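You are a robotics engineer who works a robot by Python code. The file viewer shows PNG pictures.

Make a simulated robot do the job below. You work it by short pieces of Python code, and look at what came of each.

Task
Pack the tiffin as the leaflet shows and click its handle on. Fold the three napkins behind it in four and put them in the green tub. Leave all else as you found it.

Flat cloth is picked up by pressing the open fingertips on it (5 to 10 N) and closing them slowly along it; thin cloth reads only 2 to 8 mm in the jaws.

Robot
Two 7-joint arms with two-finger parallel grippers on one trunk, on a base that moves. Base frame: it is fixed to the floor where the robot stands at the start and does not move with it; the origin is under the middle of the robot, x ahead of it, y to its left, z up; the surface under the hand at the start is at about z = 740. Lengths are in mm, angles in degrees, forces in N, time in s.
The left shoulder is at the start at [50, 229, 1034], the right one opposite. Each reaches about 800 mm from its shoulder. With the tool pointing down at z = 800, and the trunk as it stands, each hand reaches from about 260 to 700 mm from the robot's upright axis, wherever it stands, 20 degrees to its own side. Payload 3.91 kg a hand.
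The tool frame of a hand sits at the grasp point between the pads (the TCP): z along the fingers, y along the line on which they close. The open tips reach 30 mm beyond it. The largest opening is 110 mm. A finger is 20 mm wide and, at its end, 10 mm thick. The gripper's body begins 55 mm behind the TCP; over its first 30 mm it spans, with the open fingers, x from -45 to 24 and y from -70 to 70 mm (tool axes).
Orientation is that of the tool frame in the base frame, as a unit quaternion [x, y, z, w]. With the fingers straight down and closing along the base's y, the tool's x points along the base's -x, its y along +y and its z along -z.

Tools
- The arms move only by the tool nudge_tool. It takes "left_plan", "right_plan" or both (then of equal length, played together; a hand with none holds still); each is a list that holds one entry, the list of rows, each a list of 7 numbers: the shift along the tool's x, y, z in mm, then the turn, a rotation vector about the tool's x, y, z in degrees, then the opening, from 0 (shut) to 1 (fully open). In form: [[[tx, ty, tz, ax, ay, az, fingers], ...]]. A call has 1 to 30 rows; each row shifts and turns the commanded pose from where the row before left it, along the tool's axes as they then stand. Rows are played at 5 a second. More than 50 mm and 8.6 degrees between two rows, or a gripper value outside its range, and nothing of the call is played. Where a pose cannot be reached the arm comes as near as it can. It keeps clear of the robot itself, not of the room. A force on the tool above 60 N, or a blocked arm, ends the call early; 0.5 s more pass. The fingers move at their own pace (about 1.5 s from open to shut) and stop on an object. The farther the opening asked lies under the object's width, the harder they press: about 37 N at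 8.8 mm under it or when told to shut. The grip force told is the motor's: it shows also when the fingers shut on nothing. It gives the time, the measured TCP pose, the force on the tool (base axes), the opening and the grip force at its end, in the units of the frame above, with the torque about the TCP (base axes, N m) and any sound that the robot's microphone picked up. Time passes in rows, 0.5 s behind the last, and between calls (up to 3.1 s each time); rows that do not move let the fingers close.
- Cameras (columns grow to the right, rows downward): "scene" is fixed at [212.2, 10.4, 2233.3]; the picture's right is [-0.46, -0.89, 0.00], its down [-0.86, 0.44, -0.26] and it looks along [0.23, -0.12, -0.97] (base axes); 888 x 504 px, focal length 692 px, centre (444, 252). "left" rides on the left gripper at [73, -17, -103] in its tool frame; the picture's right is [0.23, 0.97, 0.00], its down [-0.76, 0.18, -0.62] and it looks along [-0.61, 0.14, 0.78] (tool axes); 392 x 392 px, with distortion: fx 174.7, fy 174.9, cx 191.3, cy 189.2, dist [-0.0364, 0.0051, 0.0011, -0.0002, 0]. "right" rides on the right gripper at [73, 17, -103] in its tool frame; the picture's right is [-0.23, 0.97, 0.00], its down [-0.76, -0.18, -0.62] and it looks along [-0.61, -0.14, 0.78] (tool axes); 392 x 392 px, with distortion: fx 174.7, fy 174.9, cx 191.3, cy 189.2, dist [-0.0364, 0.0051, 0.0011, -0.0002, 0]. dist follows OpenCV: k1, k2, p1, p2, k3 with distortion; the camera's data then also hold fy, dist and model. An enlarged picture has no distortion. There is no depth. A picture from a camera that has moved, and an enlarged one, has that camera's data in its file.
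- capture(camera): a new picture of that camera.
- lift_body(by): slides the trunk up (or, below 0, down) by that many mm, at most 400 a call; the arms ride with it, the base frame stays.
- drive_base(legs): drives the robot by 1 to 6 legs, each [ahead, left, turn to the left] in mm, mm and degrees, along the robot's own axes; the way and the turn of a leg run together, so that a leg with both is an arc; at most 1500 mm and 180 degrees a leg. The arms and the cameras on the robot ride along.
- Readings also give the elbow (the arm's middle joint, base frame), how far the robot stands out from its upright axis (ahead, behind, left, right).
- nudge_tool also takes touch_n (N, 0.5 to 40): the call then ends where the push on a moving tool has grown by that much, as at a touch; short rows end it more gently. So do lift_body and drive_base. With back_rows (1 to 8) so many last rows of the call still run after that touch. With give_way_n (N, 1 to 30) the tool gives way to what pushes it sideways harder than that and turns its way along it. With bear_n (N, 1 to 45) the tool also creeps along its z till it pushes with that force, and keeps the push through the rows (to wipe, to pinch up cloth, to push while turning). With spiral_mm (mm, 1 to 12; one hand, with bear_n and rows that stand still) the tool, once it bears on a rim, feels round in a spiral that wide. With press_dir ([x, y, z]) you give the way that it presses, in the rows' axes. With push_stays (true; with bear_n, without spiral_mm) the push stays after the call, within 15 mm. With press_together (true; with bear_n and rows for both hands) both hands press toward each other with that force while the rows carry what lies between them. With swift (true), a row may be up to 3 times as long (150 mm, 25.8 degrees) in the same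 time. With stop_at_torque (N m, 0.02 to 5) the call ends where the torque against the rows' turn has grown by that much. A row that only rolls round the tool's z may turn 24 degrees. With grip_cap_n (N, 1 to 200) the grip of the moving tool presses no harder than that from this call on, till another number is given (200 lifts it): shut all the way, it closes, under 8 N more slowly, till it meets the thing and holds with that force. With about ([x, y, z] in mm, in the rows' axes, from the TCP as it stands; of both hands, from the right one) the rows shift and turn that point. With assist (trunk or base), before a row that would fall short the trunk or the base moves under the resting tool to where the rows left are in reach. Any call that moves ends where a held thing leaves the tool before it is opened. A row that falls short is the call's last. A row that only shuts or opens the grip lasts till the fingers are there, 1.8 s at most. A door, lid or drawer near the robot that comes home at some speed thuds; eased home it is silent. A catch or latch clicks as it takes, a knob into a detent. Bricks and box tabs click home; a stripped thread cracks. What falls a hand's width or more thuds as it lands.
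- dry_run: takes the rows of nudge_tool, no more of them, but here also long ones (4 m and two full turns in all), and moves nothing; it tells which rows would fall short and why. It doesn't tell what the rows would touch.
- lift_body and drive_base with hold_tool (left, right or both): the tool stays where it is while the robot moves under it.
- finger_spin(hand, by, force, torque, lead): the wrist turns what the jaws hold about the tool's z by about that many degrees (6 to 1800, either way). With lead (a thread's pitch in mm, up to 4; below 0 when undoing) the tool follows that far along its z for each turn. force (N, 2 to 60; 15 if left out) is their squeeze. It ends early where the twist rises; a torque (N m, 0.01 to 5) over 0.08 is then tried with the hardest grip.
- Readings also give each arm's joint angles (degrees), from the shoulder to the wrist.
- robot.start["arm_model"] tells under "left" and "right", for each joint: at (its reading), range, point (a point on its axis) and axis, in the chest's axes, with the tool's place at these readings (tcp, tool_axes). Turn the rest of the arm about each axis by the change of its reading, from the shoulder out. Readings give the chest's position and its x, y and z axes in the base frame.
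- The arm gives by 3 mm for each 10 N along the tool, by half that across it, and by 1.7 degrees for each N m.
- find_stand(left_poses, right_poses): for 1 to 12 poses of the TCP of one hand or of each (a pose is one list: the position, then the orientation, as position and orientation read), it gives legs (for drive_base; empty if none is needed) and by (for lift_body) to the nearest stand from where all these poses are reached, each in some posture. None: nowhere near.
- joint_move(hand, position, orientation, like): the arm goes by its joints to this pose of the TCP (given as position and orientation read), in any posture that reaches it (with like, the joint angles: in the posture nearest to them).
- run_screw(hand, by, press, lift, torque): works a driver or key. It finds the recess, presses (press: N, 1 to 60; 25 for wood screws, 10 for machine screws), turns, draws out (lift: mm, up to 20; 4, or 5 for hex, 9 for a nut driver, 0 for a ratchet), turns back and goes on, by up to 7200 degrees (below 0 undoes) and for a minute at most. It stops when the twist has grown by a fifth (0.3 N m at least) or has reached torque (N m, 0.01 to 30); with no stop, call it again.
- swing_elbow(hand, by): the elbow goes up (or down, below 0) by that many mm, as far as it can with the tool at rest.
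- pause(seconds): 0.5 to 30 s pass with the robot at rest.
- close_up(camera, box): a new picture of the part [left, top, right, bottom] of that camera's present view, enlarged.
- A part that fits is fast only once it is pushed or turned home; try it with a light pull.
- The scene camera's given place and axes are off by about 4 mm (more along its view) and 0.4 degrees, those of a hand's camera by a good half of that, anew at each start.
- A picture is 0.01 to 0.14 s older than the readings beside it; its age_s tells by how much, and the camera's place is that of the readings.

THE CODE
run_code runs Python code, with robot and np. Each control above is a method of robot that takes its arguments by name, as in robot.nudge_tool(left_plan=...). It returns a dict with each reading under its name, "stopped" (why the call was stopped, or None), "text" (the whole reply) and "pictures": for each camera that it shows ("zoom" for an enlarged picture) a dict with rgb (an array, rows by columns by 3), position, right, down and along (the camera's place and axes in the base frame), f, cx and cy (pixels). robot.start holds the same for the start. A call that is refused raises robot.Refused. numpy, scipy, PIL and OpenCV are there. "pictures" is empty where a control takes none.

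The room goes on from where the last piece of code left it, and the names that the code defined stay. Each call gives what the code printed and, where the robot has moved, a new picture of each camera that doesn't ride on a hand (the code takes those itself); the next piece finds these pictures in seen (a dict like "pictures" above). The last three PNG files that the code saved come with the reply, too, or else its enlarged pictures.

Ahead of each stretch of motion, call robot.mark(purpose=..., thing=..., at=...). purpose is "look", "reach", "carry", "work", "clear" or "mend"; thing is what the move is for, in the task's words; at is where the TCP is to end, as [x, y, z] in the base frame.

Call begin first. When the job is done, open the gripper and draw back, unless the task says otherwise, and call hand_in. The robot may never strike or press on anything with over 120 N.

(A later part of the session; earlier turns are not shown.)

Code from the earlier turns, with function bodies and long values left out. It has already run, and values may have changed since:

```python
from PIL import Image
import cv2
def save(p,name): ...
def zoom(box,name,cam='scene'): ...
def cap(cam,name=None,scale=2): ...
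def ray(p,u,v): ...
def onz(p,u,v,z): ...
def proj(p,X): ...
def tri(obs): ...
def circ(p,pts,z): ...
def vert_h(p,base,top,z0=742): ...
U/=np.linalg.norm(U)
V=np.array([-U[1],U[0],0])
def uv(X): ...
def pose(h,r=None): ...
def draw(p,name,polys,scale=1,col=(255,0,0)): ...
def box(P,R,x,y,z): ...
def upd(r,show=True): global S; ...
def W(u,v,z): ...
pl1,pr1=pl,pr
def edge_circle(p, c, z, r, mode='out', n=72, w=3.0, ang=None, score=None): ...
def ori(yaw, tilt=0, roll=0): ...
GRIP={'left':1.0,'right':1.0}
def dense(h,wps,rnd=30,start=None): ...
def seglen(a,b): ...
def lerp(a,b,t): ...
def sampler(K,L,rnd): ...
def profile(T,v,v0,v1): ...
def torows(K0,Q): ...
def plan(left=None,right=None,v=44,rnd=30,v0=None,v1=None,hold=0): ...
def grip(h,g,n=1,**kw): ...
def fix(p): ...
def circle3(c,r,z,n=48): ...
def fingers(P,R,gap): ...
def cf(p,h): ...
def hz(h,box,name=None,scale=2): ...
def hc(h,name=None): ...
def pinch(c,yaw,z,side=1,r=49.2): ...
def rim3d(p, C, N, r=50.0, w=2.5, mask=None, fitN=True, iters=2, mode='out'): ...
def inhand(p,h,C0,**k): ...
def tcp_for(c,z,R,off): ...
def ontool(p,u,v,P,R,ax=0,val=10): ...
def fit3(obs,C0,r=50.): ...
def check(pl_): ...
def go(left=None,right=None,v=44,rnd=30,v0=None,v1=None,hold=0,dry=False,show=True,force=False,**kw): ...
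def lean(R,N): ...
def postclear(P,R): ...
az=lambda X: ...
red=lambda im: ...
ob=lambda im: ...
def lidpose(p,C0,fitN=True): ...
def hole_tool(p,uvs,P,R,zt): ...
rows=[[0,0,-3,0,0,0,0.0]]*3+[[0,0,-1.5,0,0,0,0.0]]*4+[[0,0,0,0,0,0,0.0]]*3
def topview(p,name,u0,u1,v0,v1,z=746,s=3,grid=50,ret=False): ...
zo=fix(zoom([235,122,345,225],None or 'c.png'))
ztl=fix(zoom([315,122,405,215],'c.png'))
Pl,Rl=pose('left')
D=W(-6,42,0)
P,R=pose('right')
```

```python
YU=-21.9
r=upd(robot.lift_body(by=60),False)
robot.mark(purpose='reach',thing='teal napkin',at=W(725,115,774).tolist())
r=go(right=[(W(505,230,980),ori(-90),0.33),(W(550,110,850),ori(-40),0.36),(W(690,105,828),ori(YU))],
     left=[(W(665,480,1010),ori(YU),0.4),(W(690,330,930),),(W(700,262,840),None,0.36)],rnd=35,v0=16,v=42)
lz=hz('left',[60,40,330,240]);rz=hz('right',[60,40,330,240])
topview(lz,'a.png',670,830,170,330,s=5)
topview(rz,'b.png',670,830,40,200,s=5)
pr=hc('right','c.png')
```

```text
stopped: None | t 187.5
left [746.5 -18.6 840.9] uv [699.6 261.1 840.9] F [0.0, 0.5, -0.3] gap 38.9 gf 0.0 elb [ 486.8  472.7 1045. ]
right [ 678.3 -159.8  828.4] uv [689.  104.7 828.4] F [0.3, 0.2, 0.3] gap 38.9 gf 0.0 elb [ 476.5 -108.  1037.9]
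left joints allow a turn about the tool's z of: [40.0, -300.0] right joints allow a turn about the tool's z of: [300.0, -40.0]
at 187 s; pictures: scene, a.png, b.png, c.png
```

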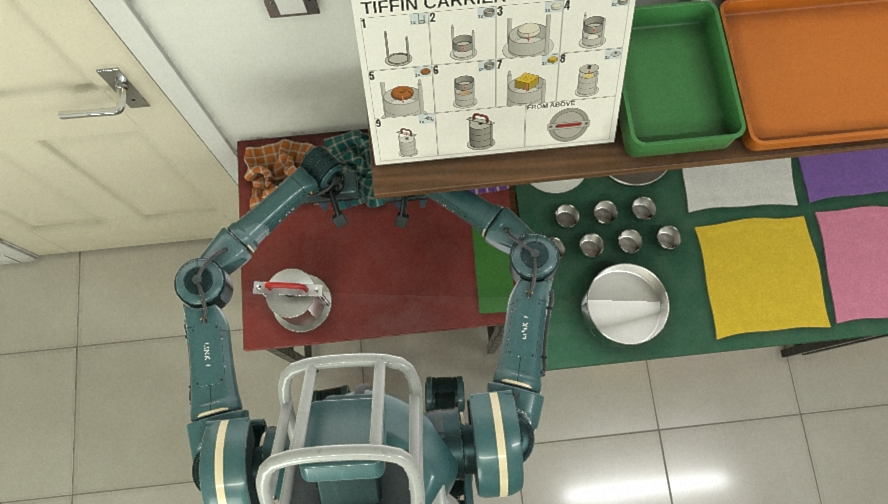

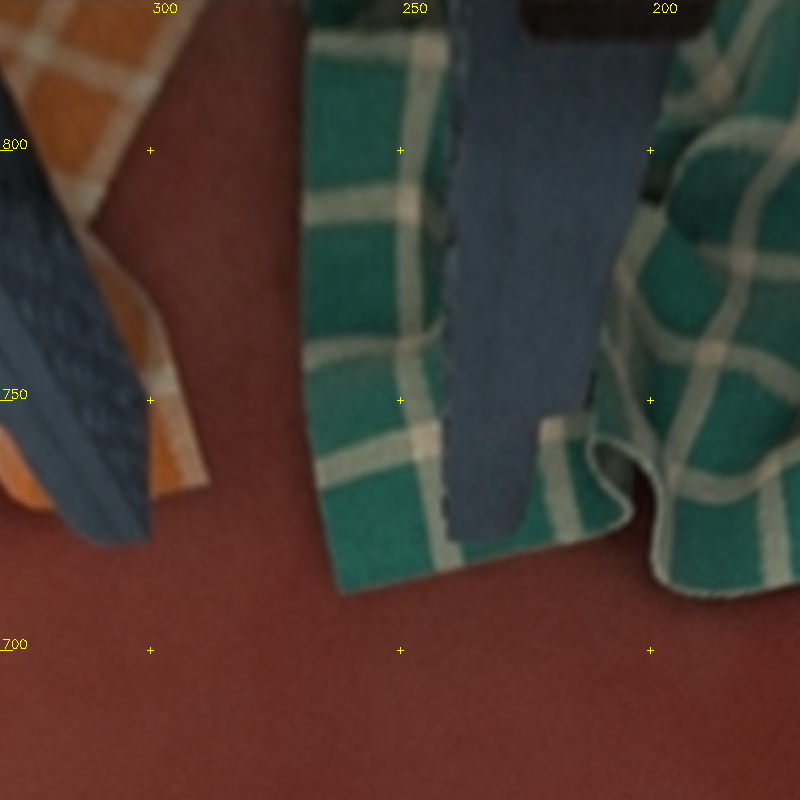

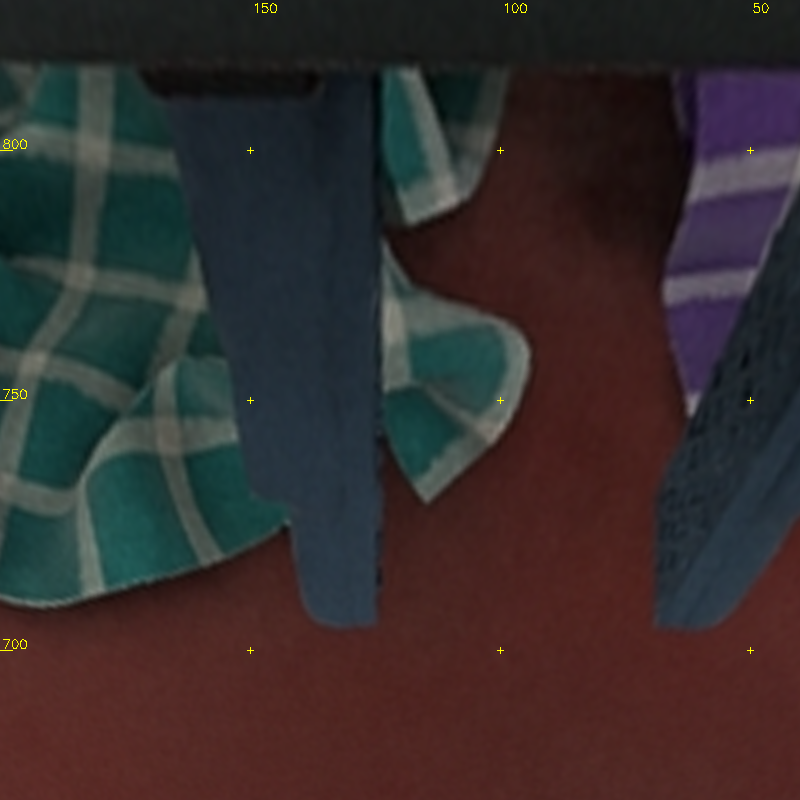

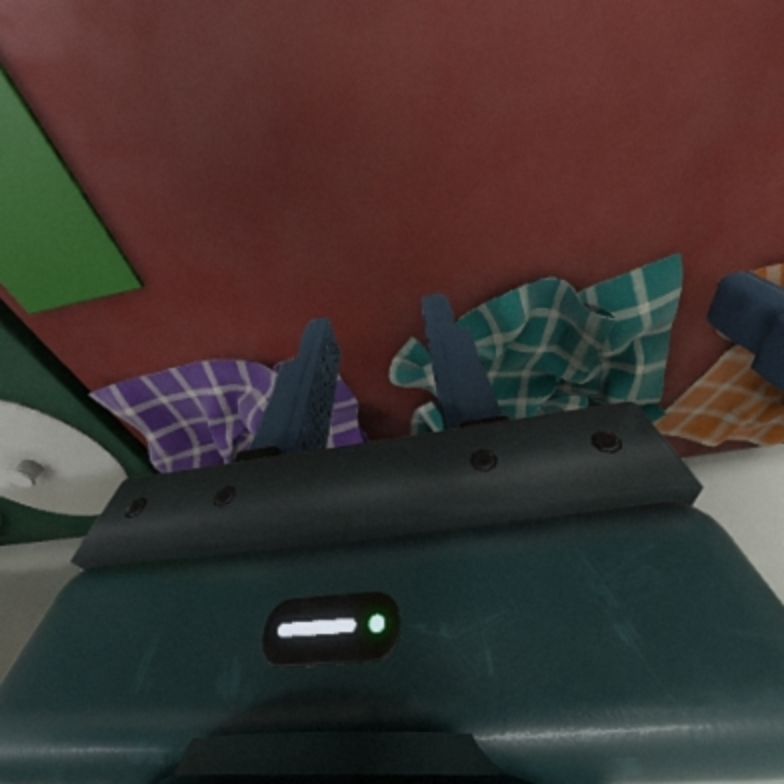

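```python
pl=hc('left','c.png')
a=hz('right',[185,150,255,220],'a.png')
b=hz('left',[0,90,130,220],'b.png')
```

```text
at 187 s; pictures: c.png, a.png, b.png
```

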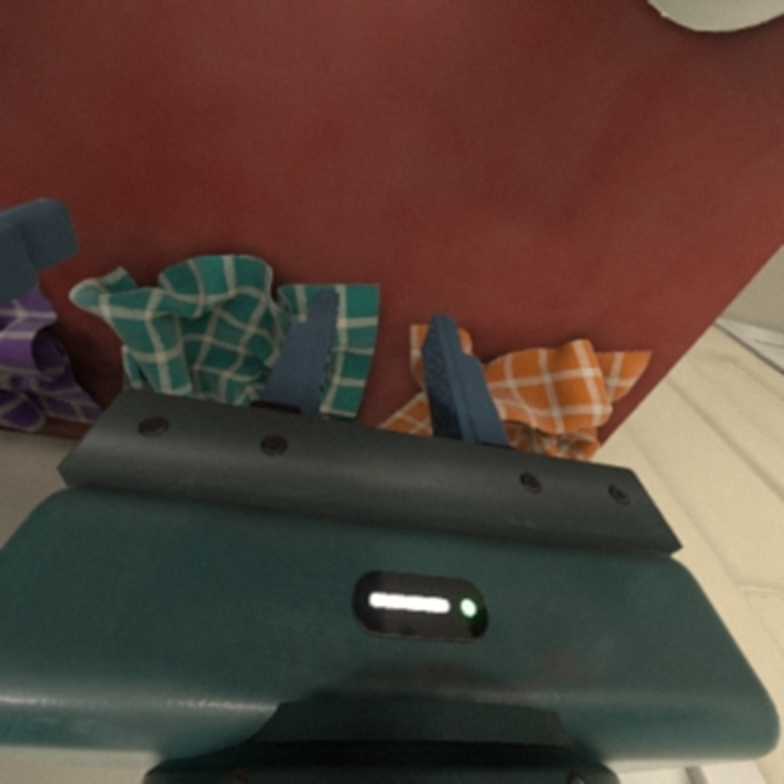

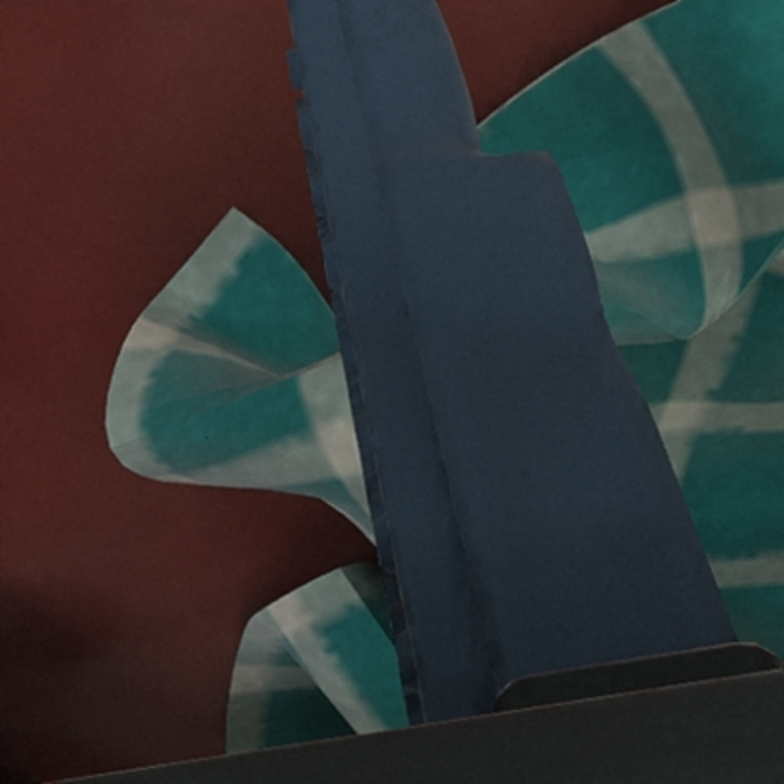

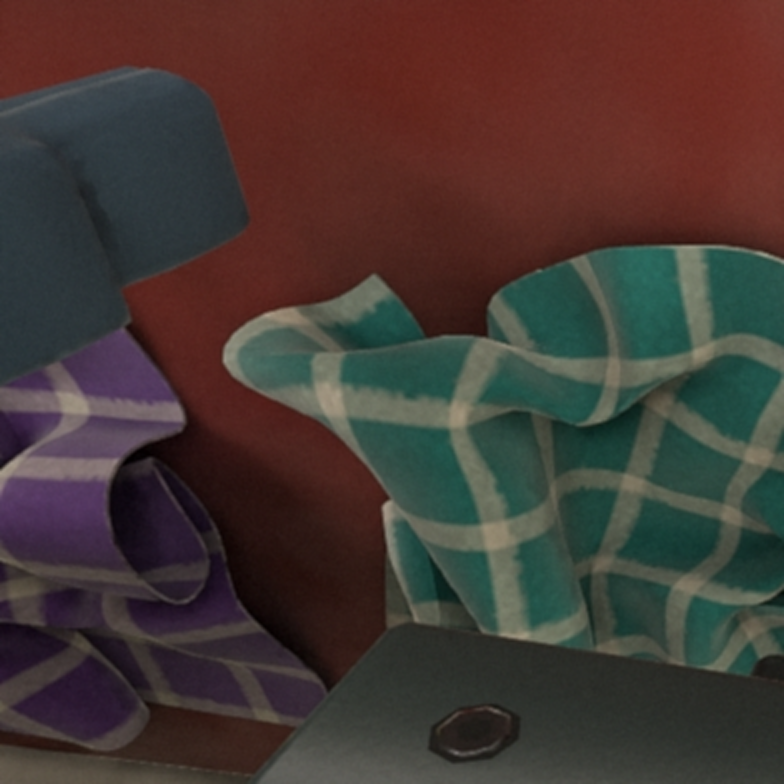

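```python
for nm,qa,qb in [('corner',(233,207),(375,273)),('stripe1 edge',(140,328),(290,312)),('stripe2 edge',(125,462),(240,380)),('cross',(305,372),(325,358))]:
    X,e=tri([(a,qa[0]/2,qa[1]/2),(b,qb[0]/2,qb[1]/2)]);print(nm,uv(X),e)
print(uv(onz(a,233/2,207/2,746)),uv(onz(b,375/2,273/2,746)))
X,e=tri([(pl,378/2,284/2),(pr,681/2,254/2)]);print('left corner',uv(X),e)
topview(b,'b.png',670,830,70,230,s=5,z=750)
topview(a,'a.png',670,830,70,230,s=5,z=750)
```

```text
corner [730.2 115.1 748.6] [1.7, 1.7]
stripe1 edge [737.8 102.8 757. ] [1.7, 1.7]
stripe2 edge [747.2  98.8 768.6] [2.2, 2.2]
cross [735.2 119.7 774.2] [1.9, 1.9]
[729.7 115.2 746. ] [733.5 112.6 746. ]
left corner [708.4 261.7 751.6] [0.1, 0.1]
at 187 s; pictures: b.png, a.png
```

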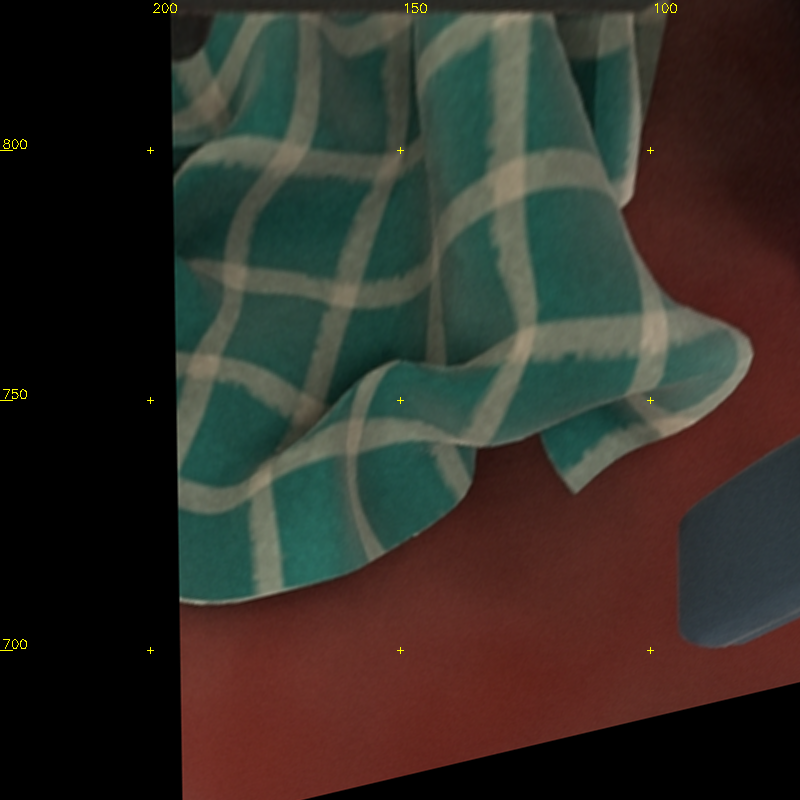

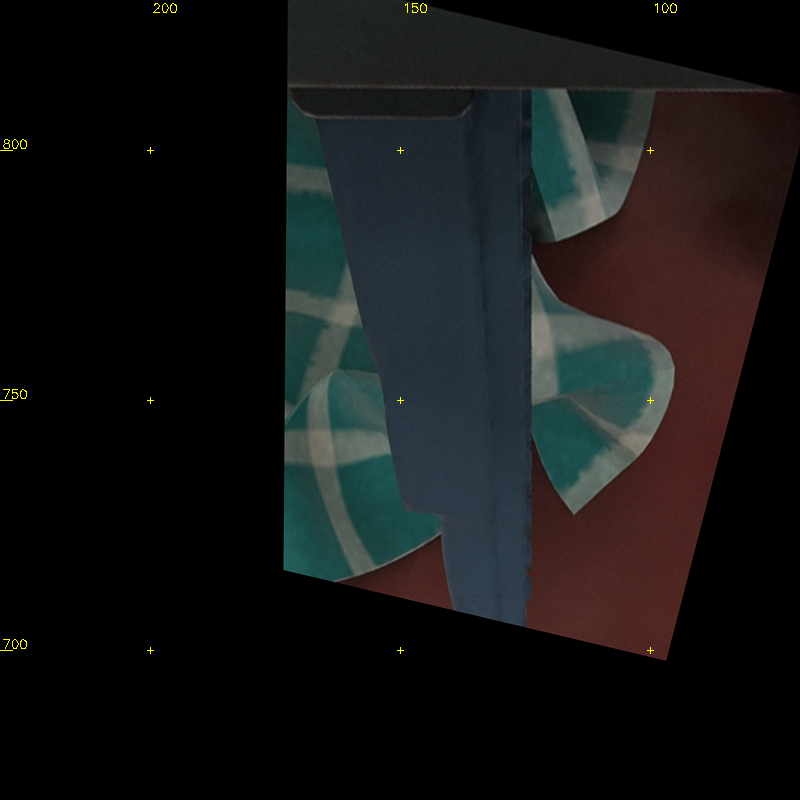

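```python
def pinch_cloth(hs,g0,bear=7,n=9):
    hs=[hs] if isinstance(hs,str) else hs
    gs=list(np.linspace(g0,0.05,n+1)[1:])+[0.0,0.0]
    kw={h+'_plan':[[[0,0,0,0,0,0,float(g0)]]*2+[[0,0,0,0,0,0,float(g)] for g in gs]] for h in hs}
    r=upd(robot.nudge_tool(**kw,bear_n=bear))
    for h in hs: GRIP[h]=0.0
    return r
RL=ori(YU+10)
r=go(left=[(W(726,241,800),RL,0.265),(W(728.4,239.4,783),)],v=22,v1=6,rnd=12,show=False)
r=upd(robot.nudge_tool(left_plan=[[[0,0,2,0,0,0,0.265]]*8],touch_n=3))
rz=hz('right',[240,90,392,230],'a.png')
lz=hz('left',[110,90,270,230],'b.png')
```

```text
stopped: stopped in row 4 (left hand): the force on the tool changed by as much as was asked; the commanded pose now lies on the row's line, as far along as the tool got | t 190.6
left [765.5 -49.2 778.8] uv [728.6 239.8 778.8] F [0.2, 0.5, 0.7] gap 28.8 gf 0.0 elb [ 485.6  414.  1008.1]
right [ 678.1 -159.9  828.2] uv [688.8 104.5 828.2] F [-0.1, 0.2, 0.3] gap 38.9 gf 0.0 elb [ 476.8 -108.1 1038.8]
left joints allow a turn about the tool's z of: [40.0, -300.0] stopped in row 4 (left hand): the force on the tool changed by as much as was asked; the commanded pose now lies on the row's line, as far along as the tool got
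at 191 s; pictures: scene, a.png, b.png
```

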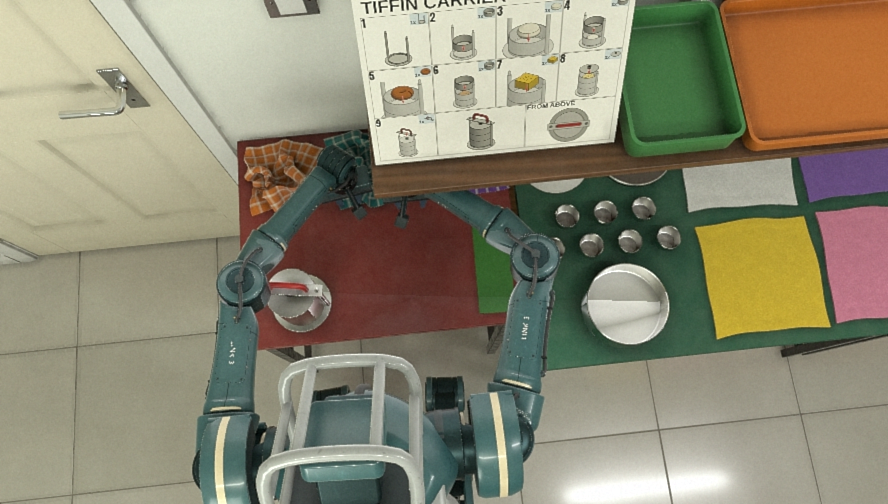

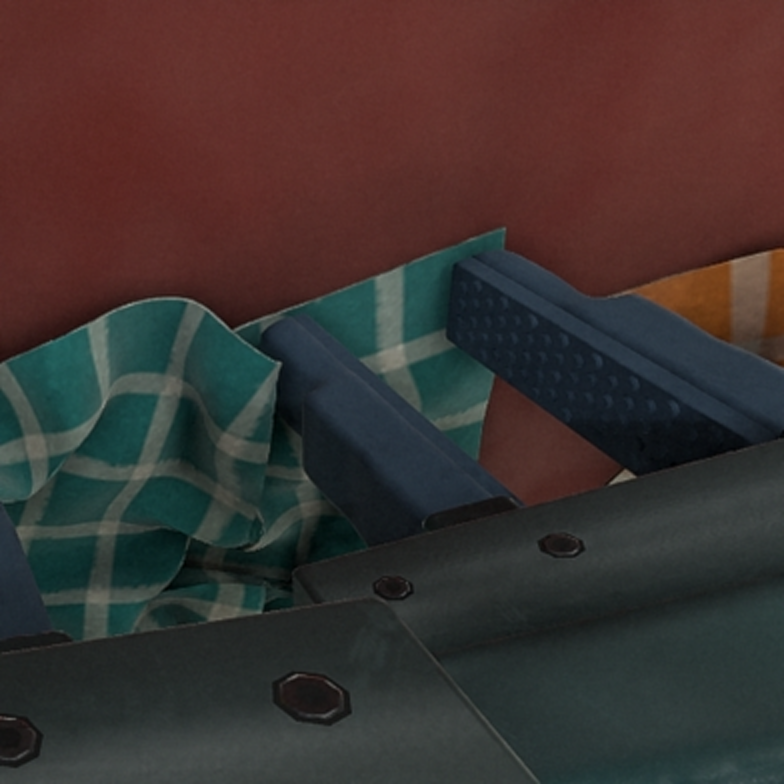

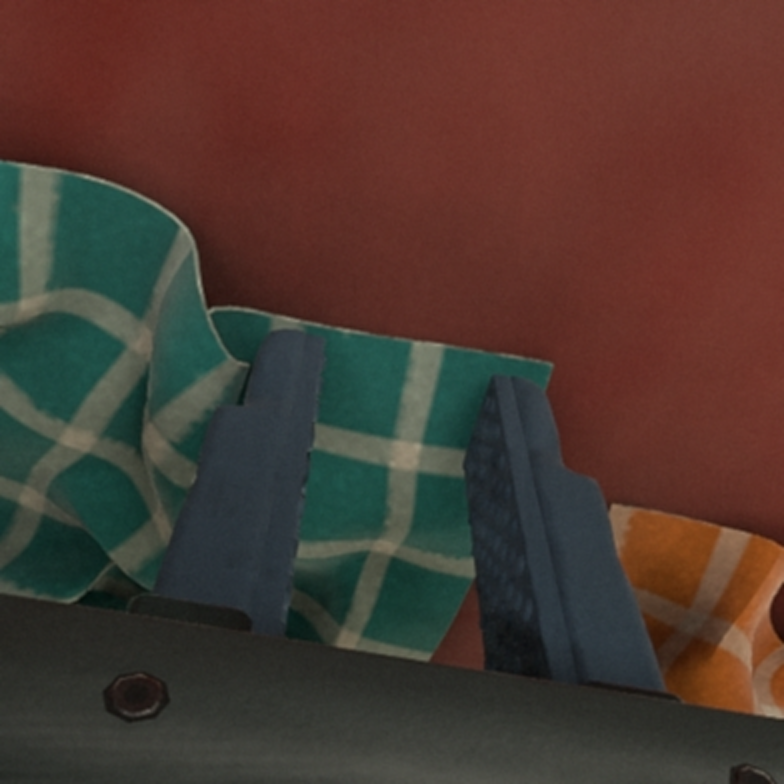

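```python
r=pinch_cloth('left',0.265)
rz=hz('right',[240,90,392,230],'a.png')
lz=hz('left',[110,90,270,230],'b.png')
```

```text
stopped: None | t 200.0
left [765.1 -49.8 778.3] uv [728.5 239.1 778.3] F [1.3, 0.3, 6.5] gap 1.8 gf 37.0 elb [ 486.   412.9 1007.9]
right [ 677.8 -159.8  828.6] uv [688.5 104.5 828.6] F [-0.2, 0.4, 0.3] gap 38.9 gf 0.1 elb [ 476.8 -108.1 1038.8]
left joints allow a turn about the tool's z of: [40.0, -300.0]
at 200 s; pictures: scene, a.png, b.png
```

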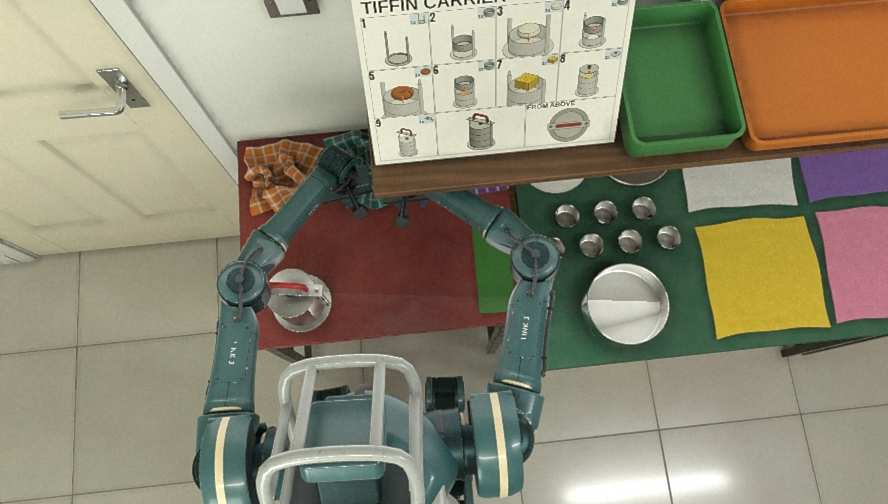

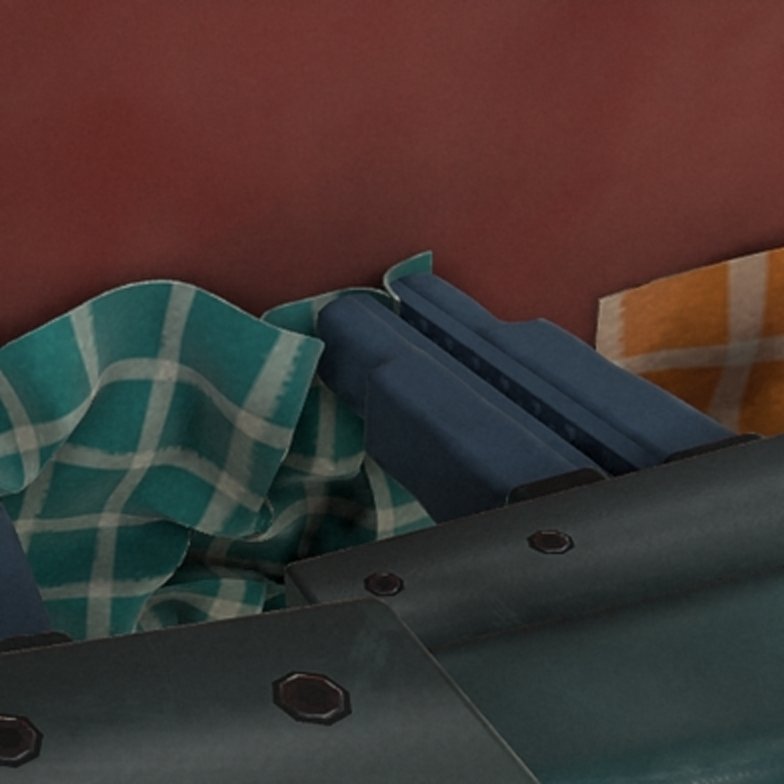

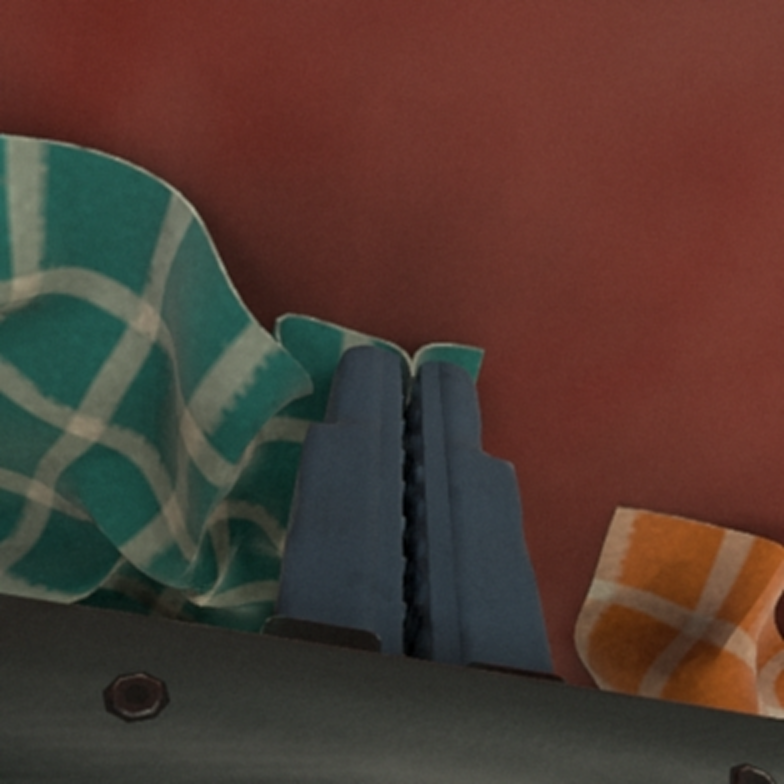

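```python
robot.mark(purpose='work',thing='teal napkin',at=W(630,275,800).tolist())
r=go(left=[(W(722,243,798),RL),(W(630,275,800),)],v=22,rnd=10,v0=8)
rz=hz('right',[130,60,392,250],'a.png')
lz=hz('left',[0,60,260,260],'b.png')
topview(rz,'c.png',600,830,50,320,s=3.5)
```

```text
stopped: None | t 202.1
left [687.1  20.2 796.4] uv [630.  275.  796.4] F [0.1, 0.3, -0.3] gap 1.8 gf 36.8 elb [ 475.9  527.5 1027.3]
right [ 678.1 -160.   828.3] uv [688.8 104.4 828.3] F [-0.2, 0.1, 0.2] gap 38.9 gf 0.1 elb [ 476.8 -108.1 1038.8]
left joints allow a turn about the tool's z of: [60.0, -280.0]
at 202 s; pictures: scene, a.png, b.png, c.png
```

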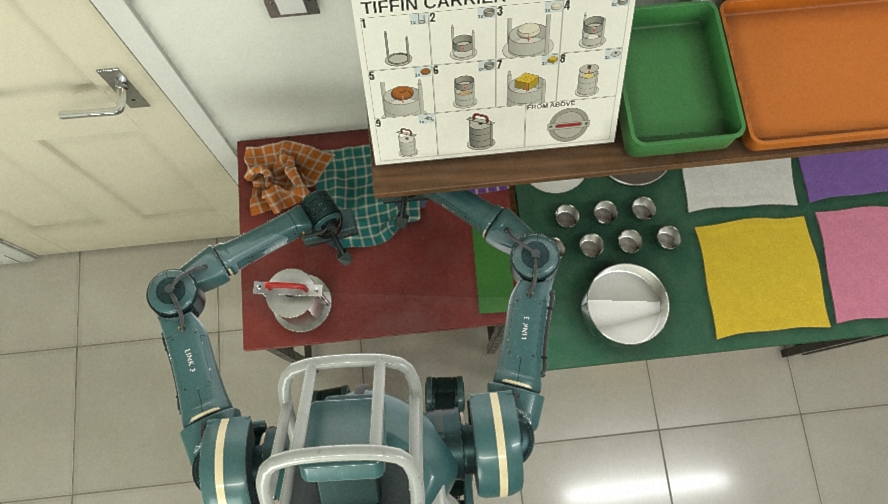

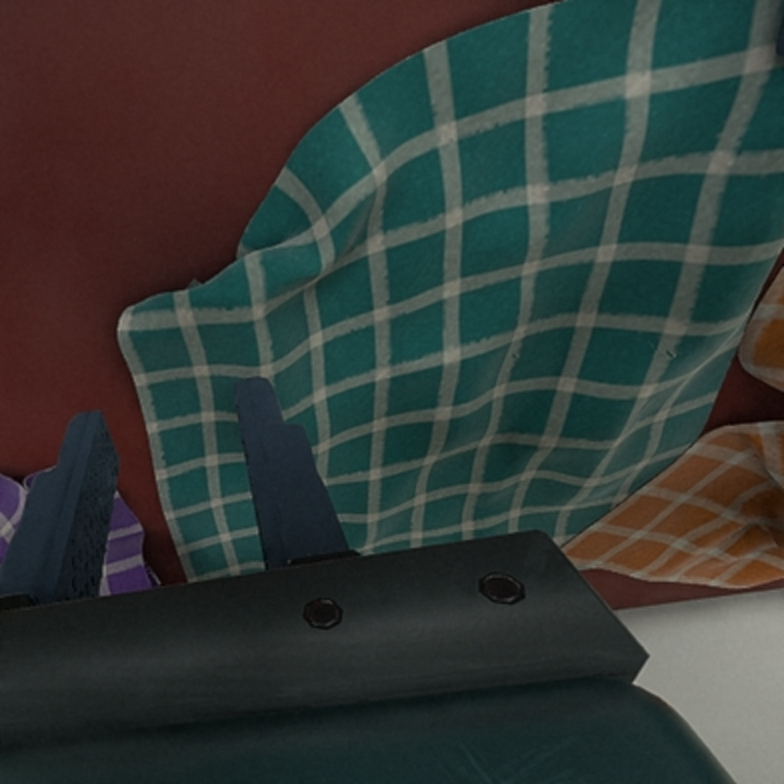

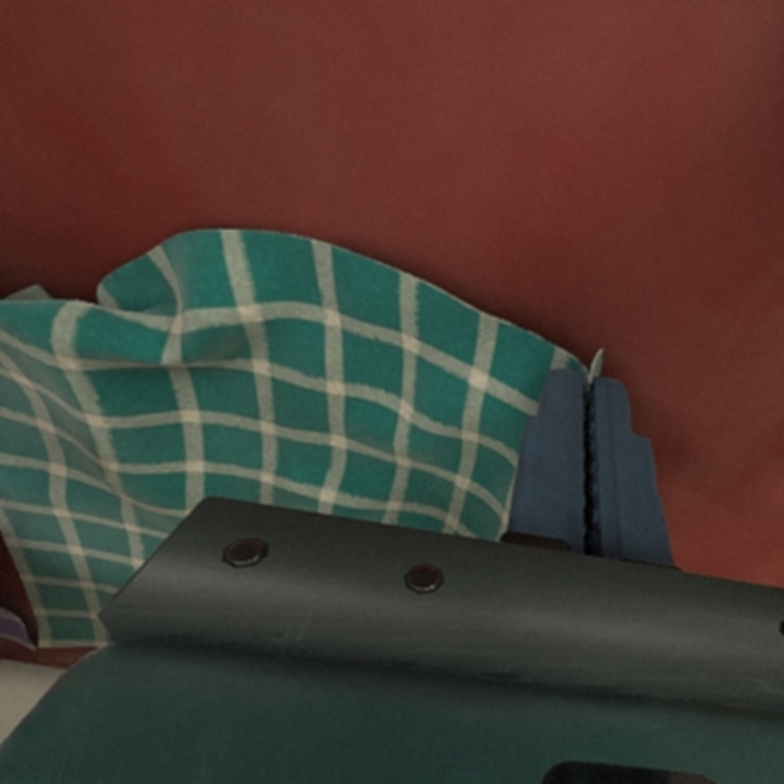

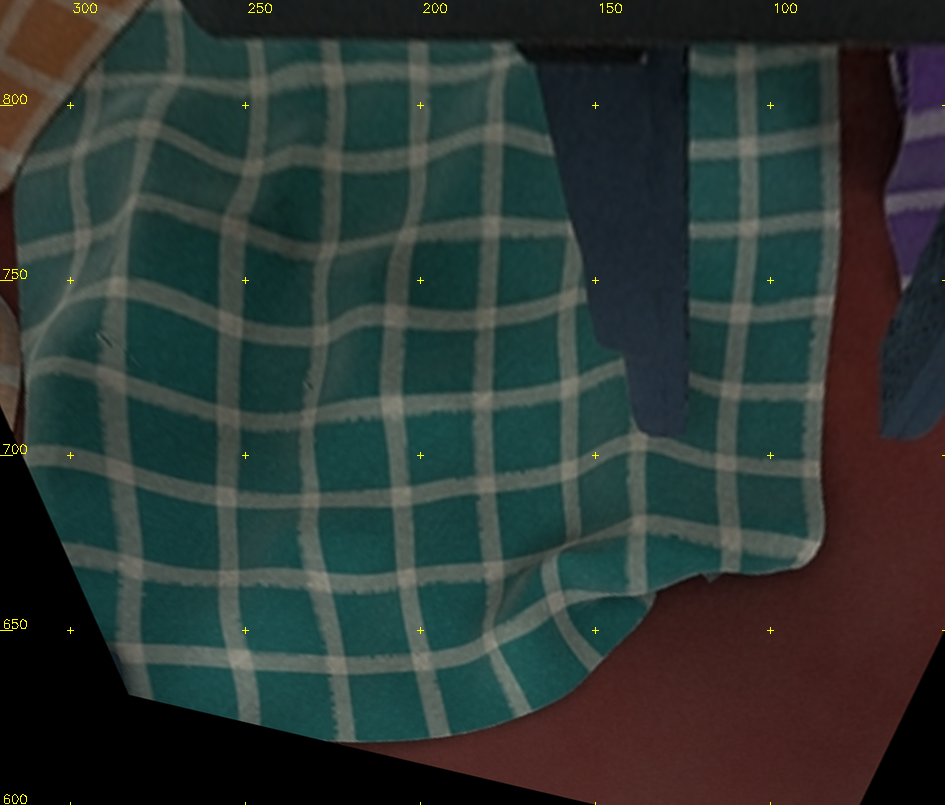

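```python
r=go(left=[(W(640,262,915),ori(YU))],v=20,v0=10)
rz=hz('right',[130,60,392,250],'a.png')
lz=hz('left',[0,40,260,240],'b.png')
topview(rz,'c.png',600,830,50,320,s=3.5)
```

```text
stopped: None | t 204.3
left [691.9   4.9 915.4] uv [640.2 262.6 915.4] F [0.1, 0.5, -0.5] gap 1.8 gf 37.4 elb [ 476.7  514.1 1082. ]
right [ 678.1 -159.9  828.3] uv [688.8 104.5 828.3] F [-0.4, 0.2, -0.2] gap 38.9 gf 0.1 elb [ 476.8 -108.1 1038.8]
left joints allow a turn about the tool's z of: [50.0, -310.0]
at 204 s; pictures: scene, a.png, b.png, c.png
```

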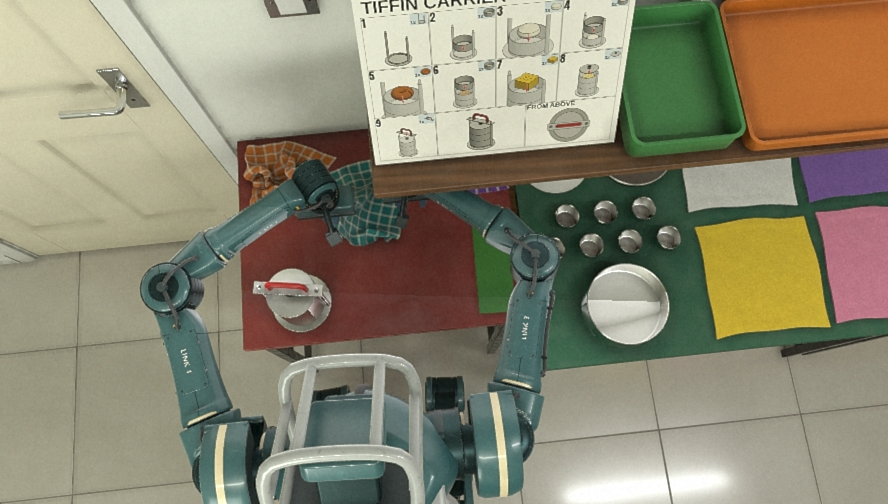

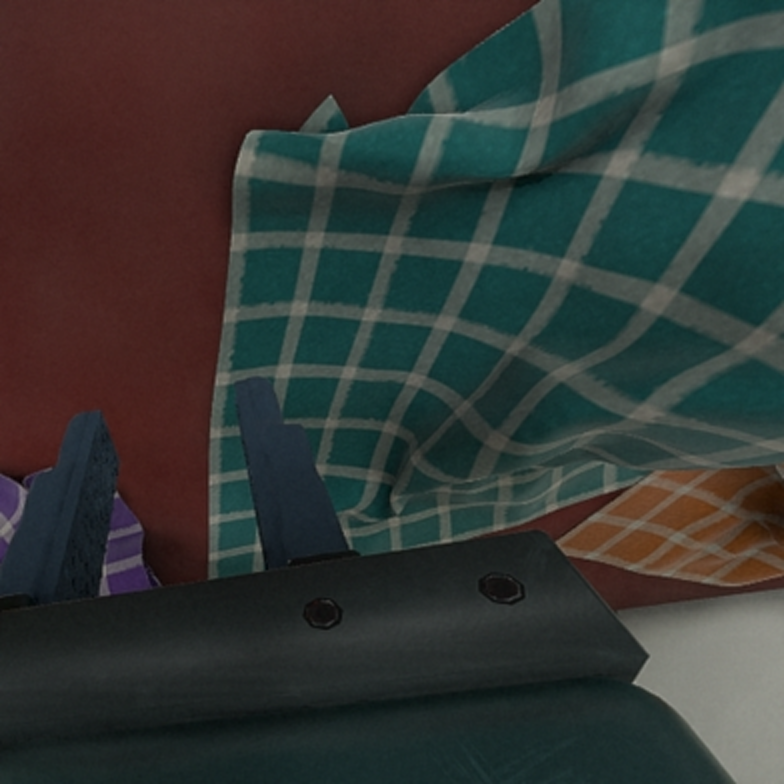

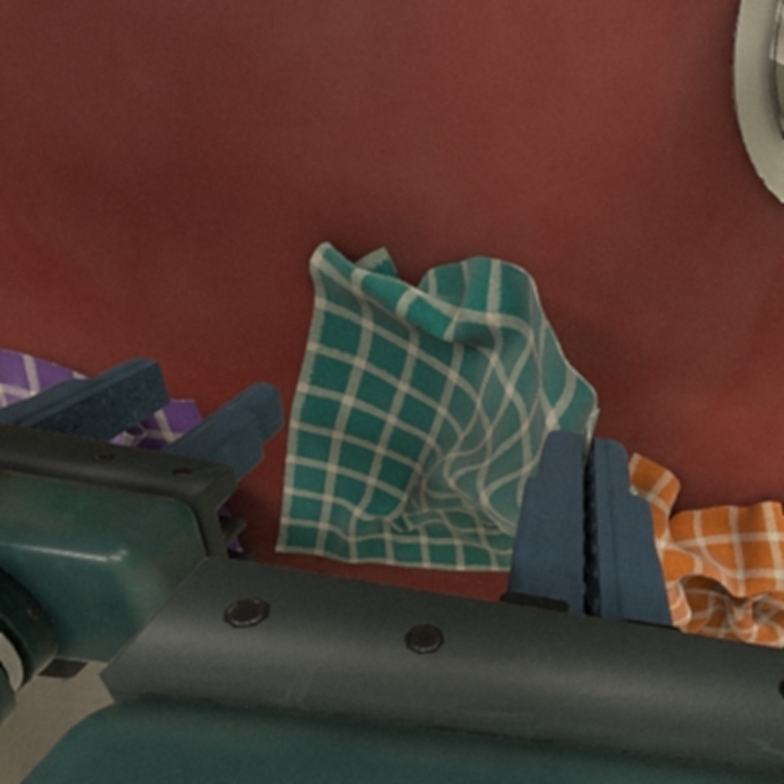

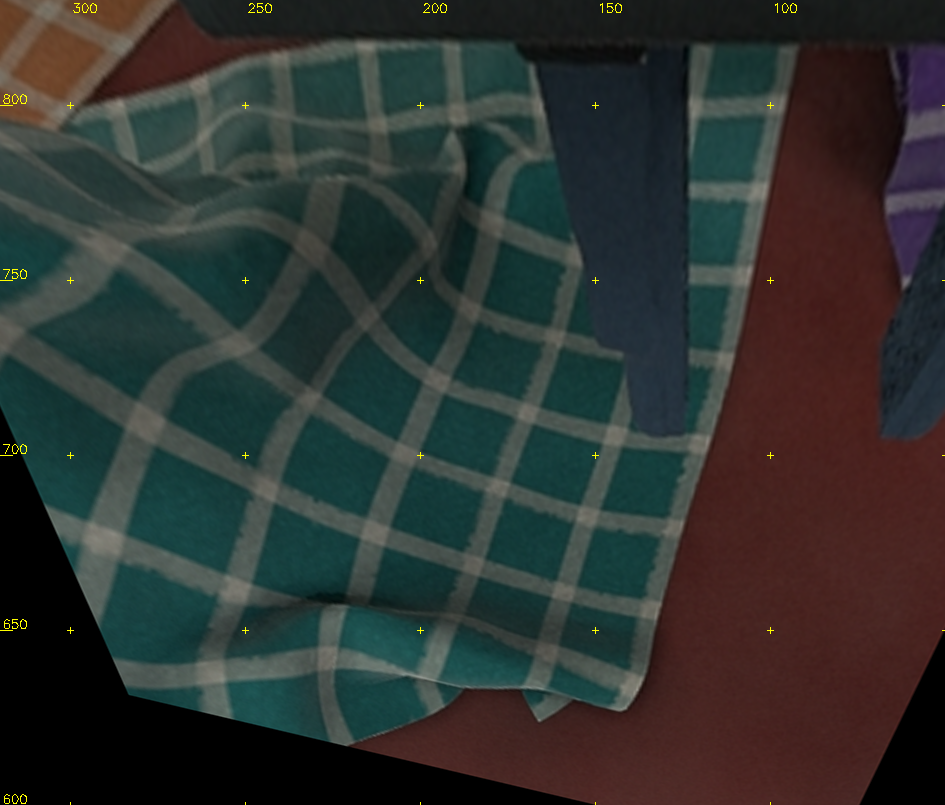

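```python
a=hz('right',[200,45,300,120],'a.png')
b=hz('left',[90,100,170,170],'b.png')
c=fix(zoom([365,210,420,255],'c.png'))
```

```text
at 204 s; pictures: a.png, b.png, c.png
```

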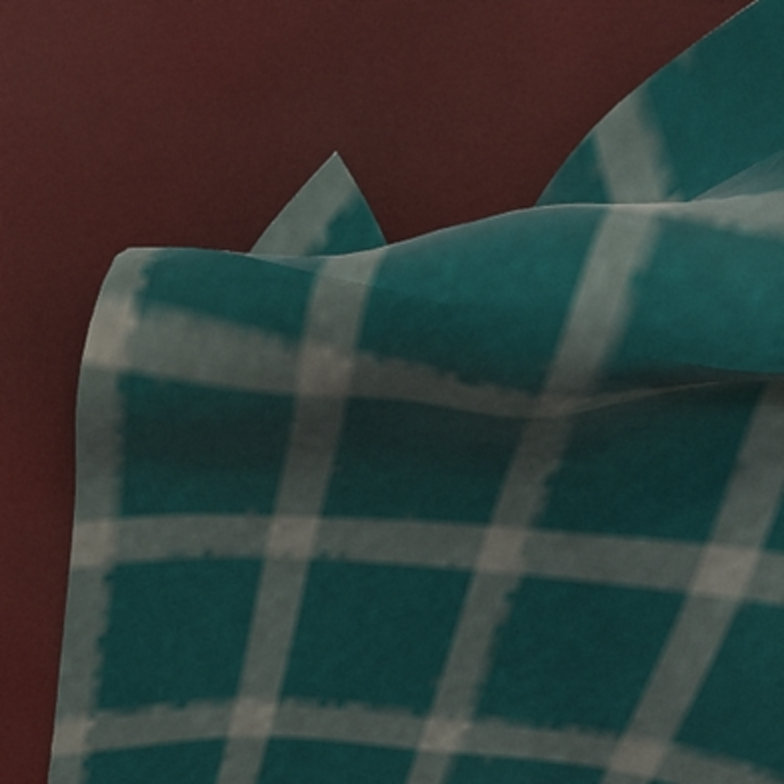

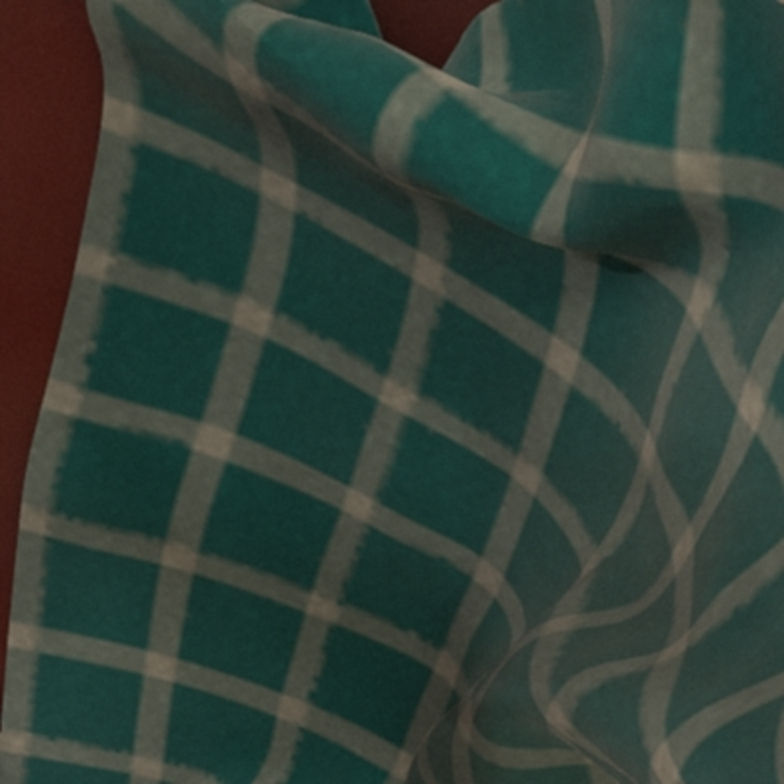

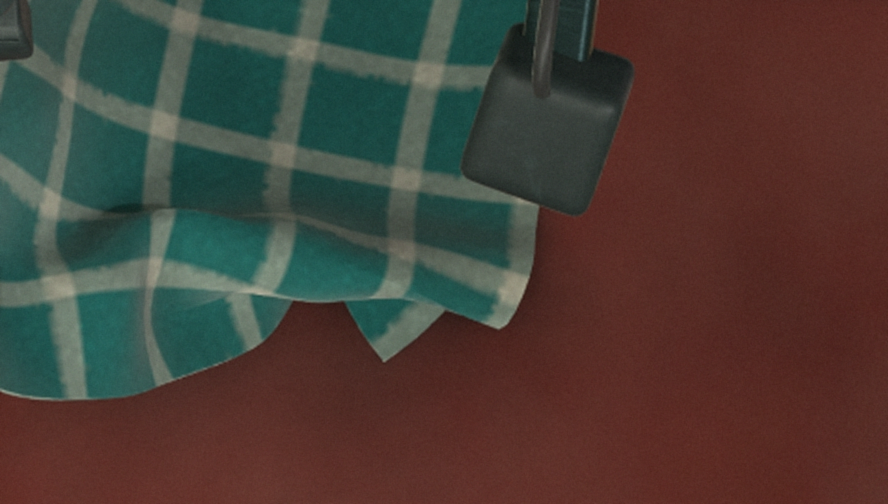

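```python
X,e=tri([(a,336/2,151/2),(c,384,361)]);print('tip',uv(X),e,uv(onz(a,336/2,151/2,746)))
tip=uv(onz(a,336/2,151/2,746))
robot.mark(purpose='work',thing='teal napkin',at=W(tip[0]-1,tip[1]-2,776).tolist())
Pl,Rl=pose('left')
r=go(right=[(W(630,125,822),ori(YU),0.1),(W(tip[0]-4,tip[1]-3,805),None,0.03),(W(tip[0]-1,tip[1]-2,784),)],
     left=[(W(648,285,897),ori(YU)),(W(650,292,888),),(W(650,292,888),)],v=26,v1=6,rnd=12,show=False)
r=upd(robot.nudge_tool(right_plan=[[[0,0,2,0,0,0,0.03]]*8],touch_n=4))
a=hz('right',[130,70,330,250],'a.png')
b=hz('left',[0,40,260,240],'b.png')
```

```text
tip [623.  165.2 744.9] [1.7, 1.7] [624.  166.4 746. ]
stopped: stopped in row 6 (right hand): the force on the tool changed by as much as was asked; the commanded pose now lies on the row's line, as far along as the tool got | t 208.0
left [711.7  28.8 887.6] uv [649.6 292.1 887.6] F [-0.2, 0.3, -0.2] gap 1.8 gf 37.3 elb [ 471.7  534.6 1067.9]
right [639.5 -79.3 777.8] uv [622.9 164.9 777.8] F [-0.2, -0.1, 1.1] gap 3.9 gf 0.1 elb [ 479.6  -93.9 1015. ]
right joints allow a turn about the tool's z of: [290.0, -50.0] stopped in row 6 (right hand): the force on the tool changed by as much as was asked; the commanded pose now lies on the row's line, as far along as the tool got
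at 208 s; pictures: scene, a.png, b.png
```

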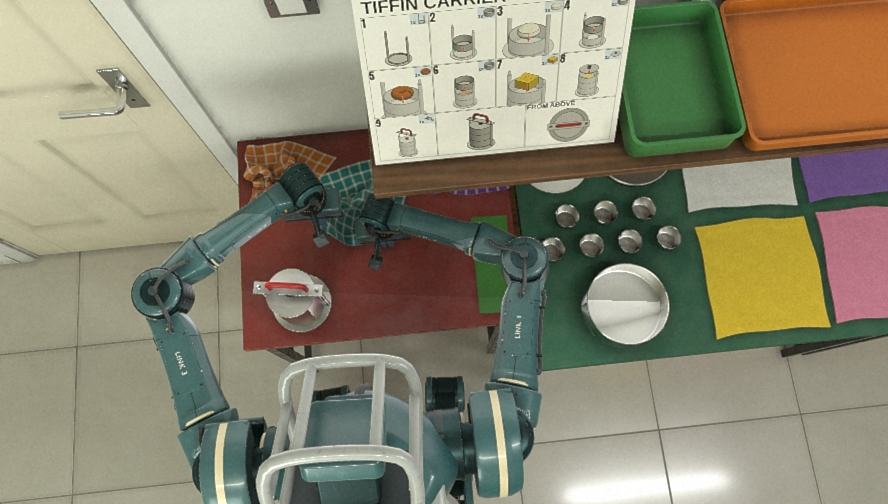

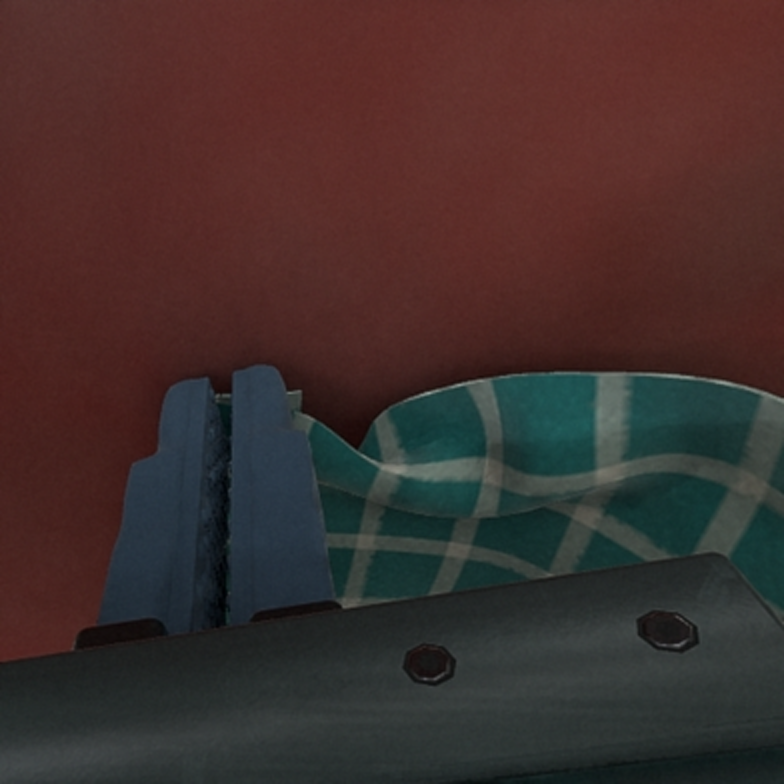

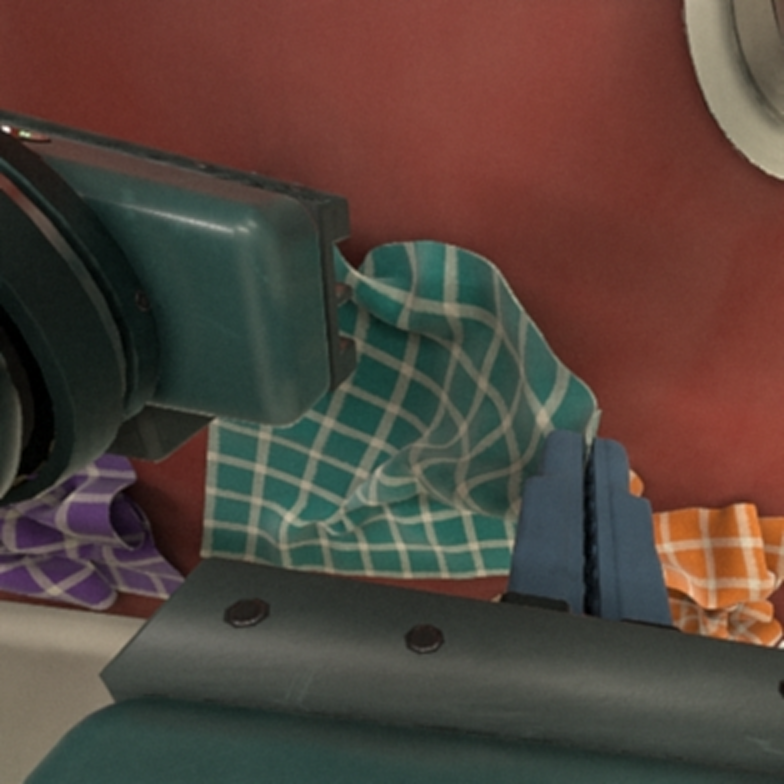

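```python
robot.mark(purpose='mend',thing='teal napkin',at=W(615,178,776).tolist())
r=go(right=[(W(621,165,790),ori(YU)),(W(606,172,803),)],v=12,rnd=5)
a=hz('right',[140,110,260,230],'a.png')
c=fix(zoom([355,210,420,265],'c.png'))
topview(a,'b.png',590,680,130,230,s=8,grid=10)
```

```text
stopped: None | t 209.4
left [711.7  28.8 887.6] uv [649.6 292.1 887.6] F [0.1, 0.3, -0.4] gap 1.8 gf 36.8 elb [ 471.7  534.6 1067.9]
right [626.1 -67.3 802.9] uv [606.  171.1 802.9] F [0.2, 0.1, 0.1] gap 3.9 gf 0.2 elb [ 478.7  -99.6 1026.9]
right joints allow a turn about the tool's z of: [280.0, -60.0]
at 209 s; pictures: scene, a.png, c.png, b.png
```

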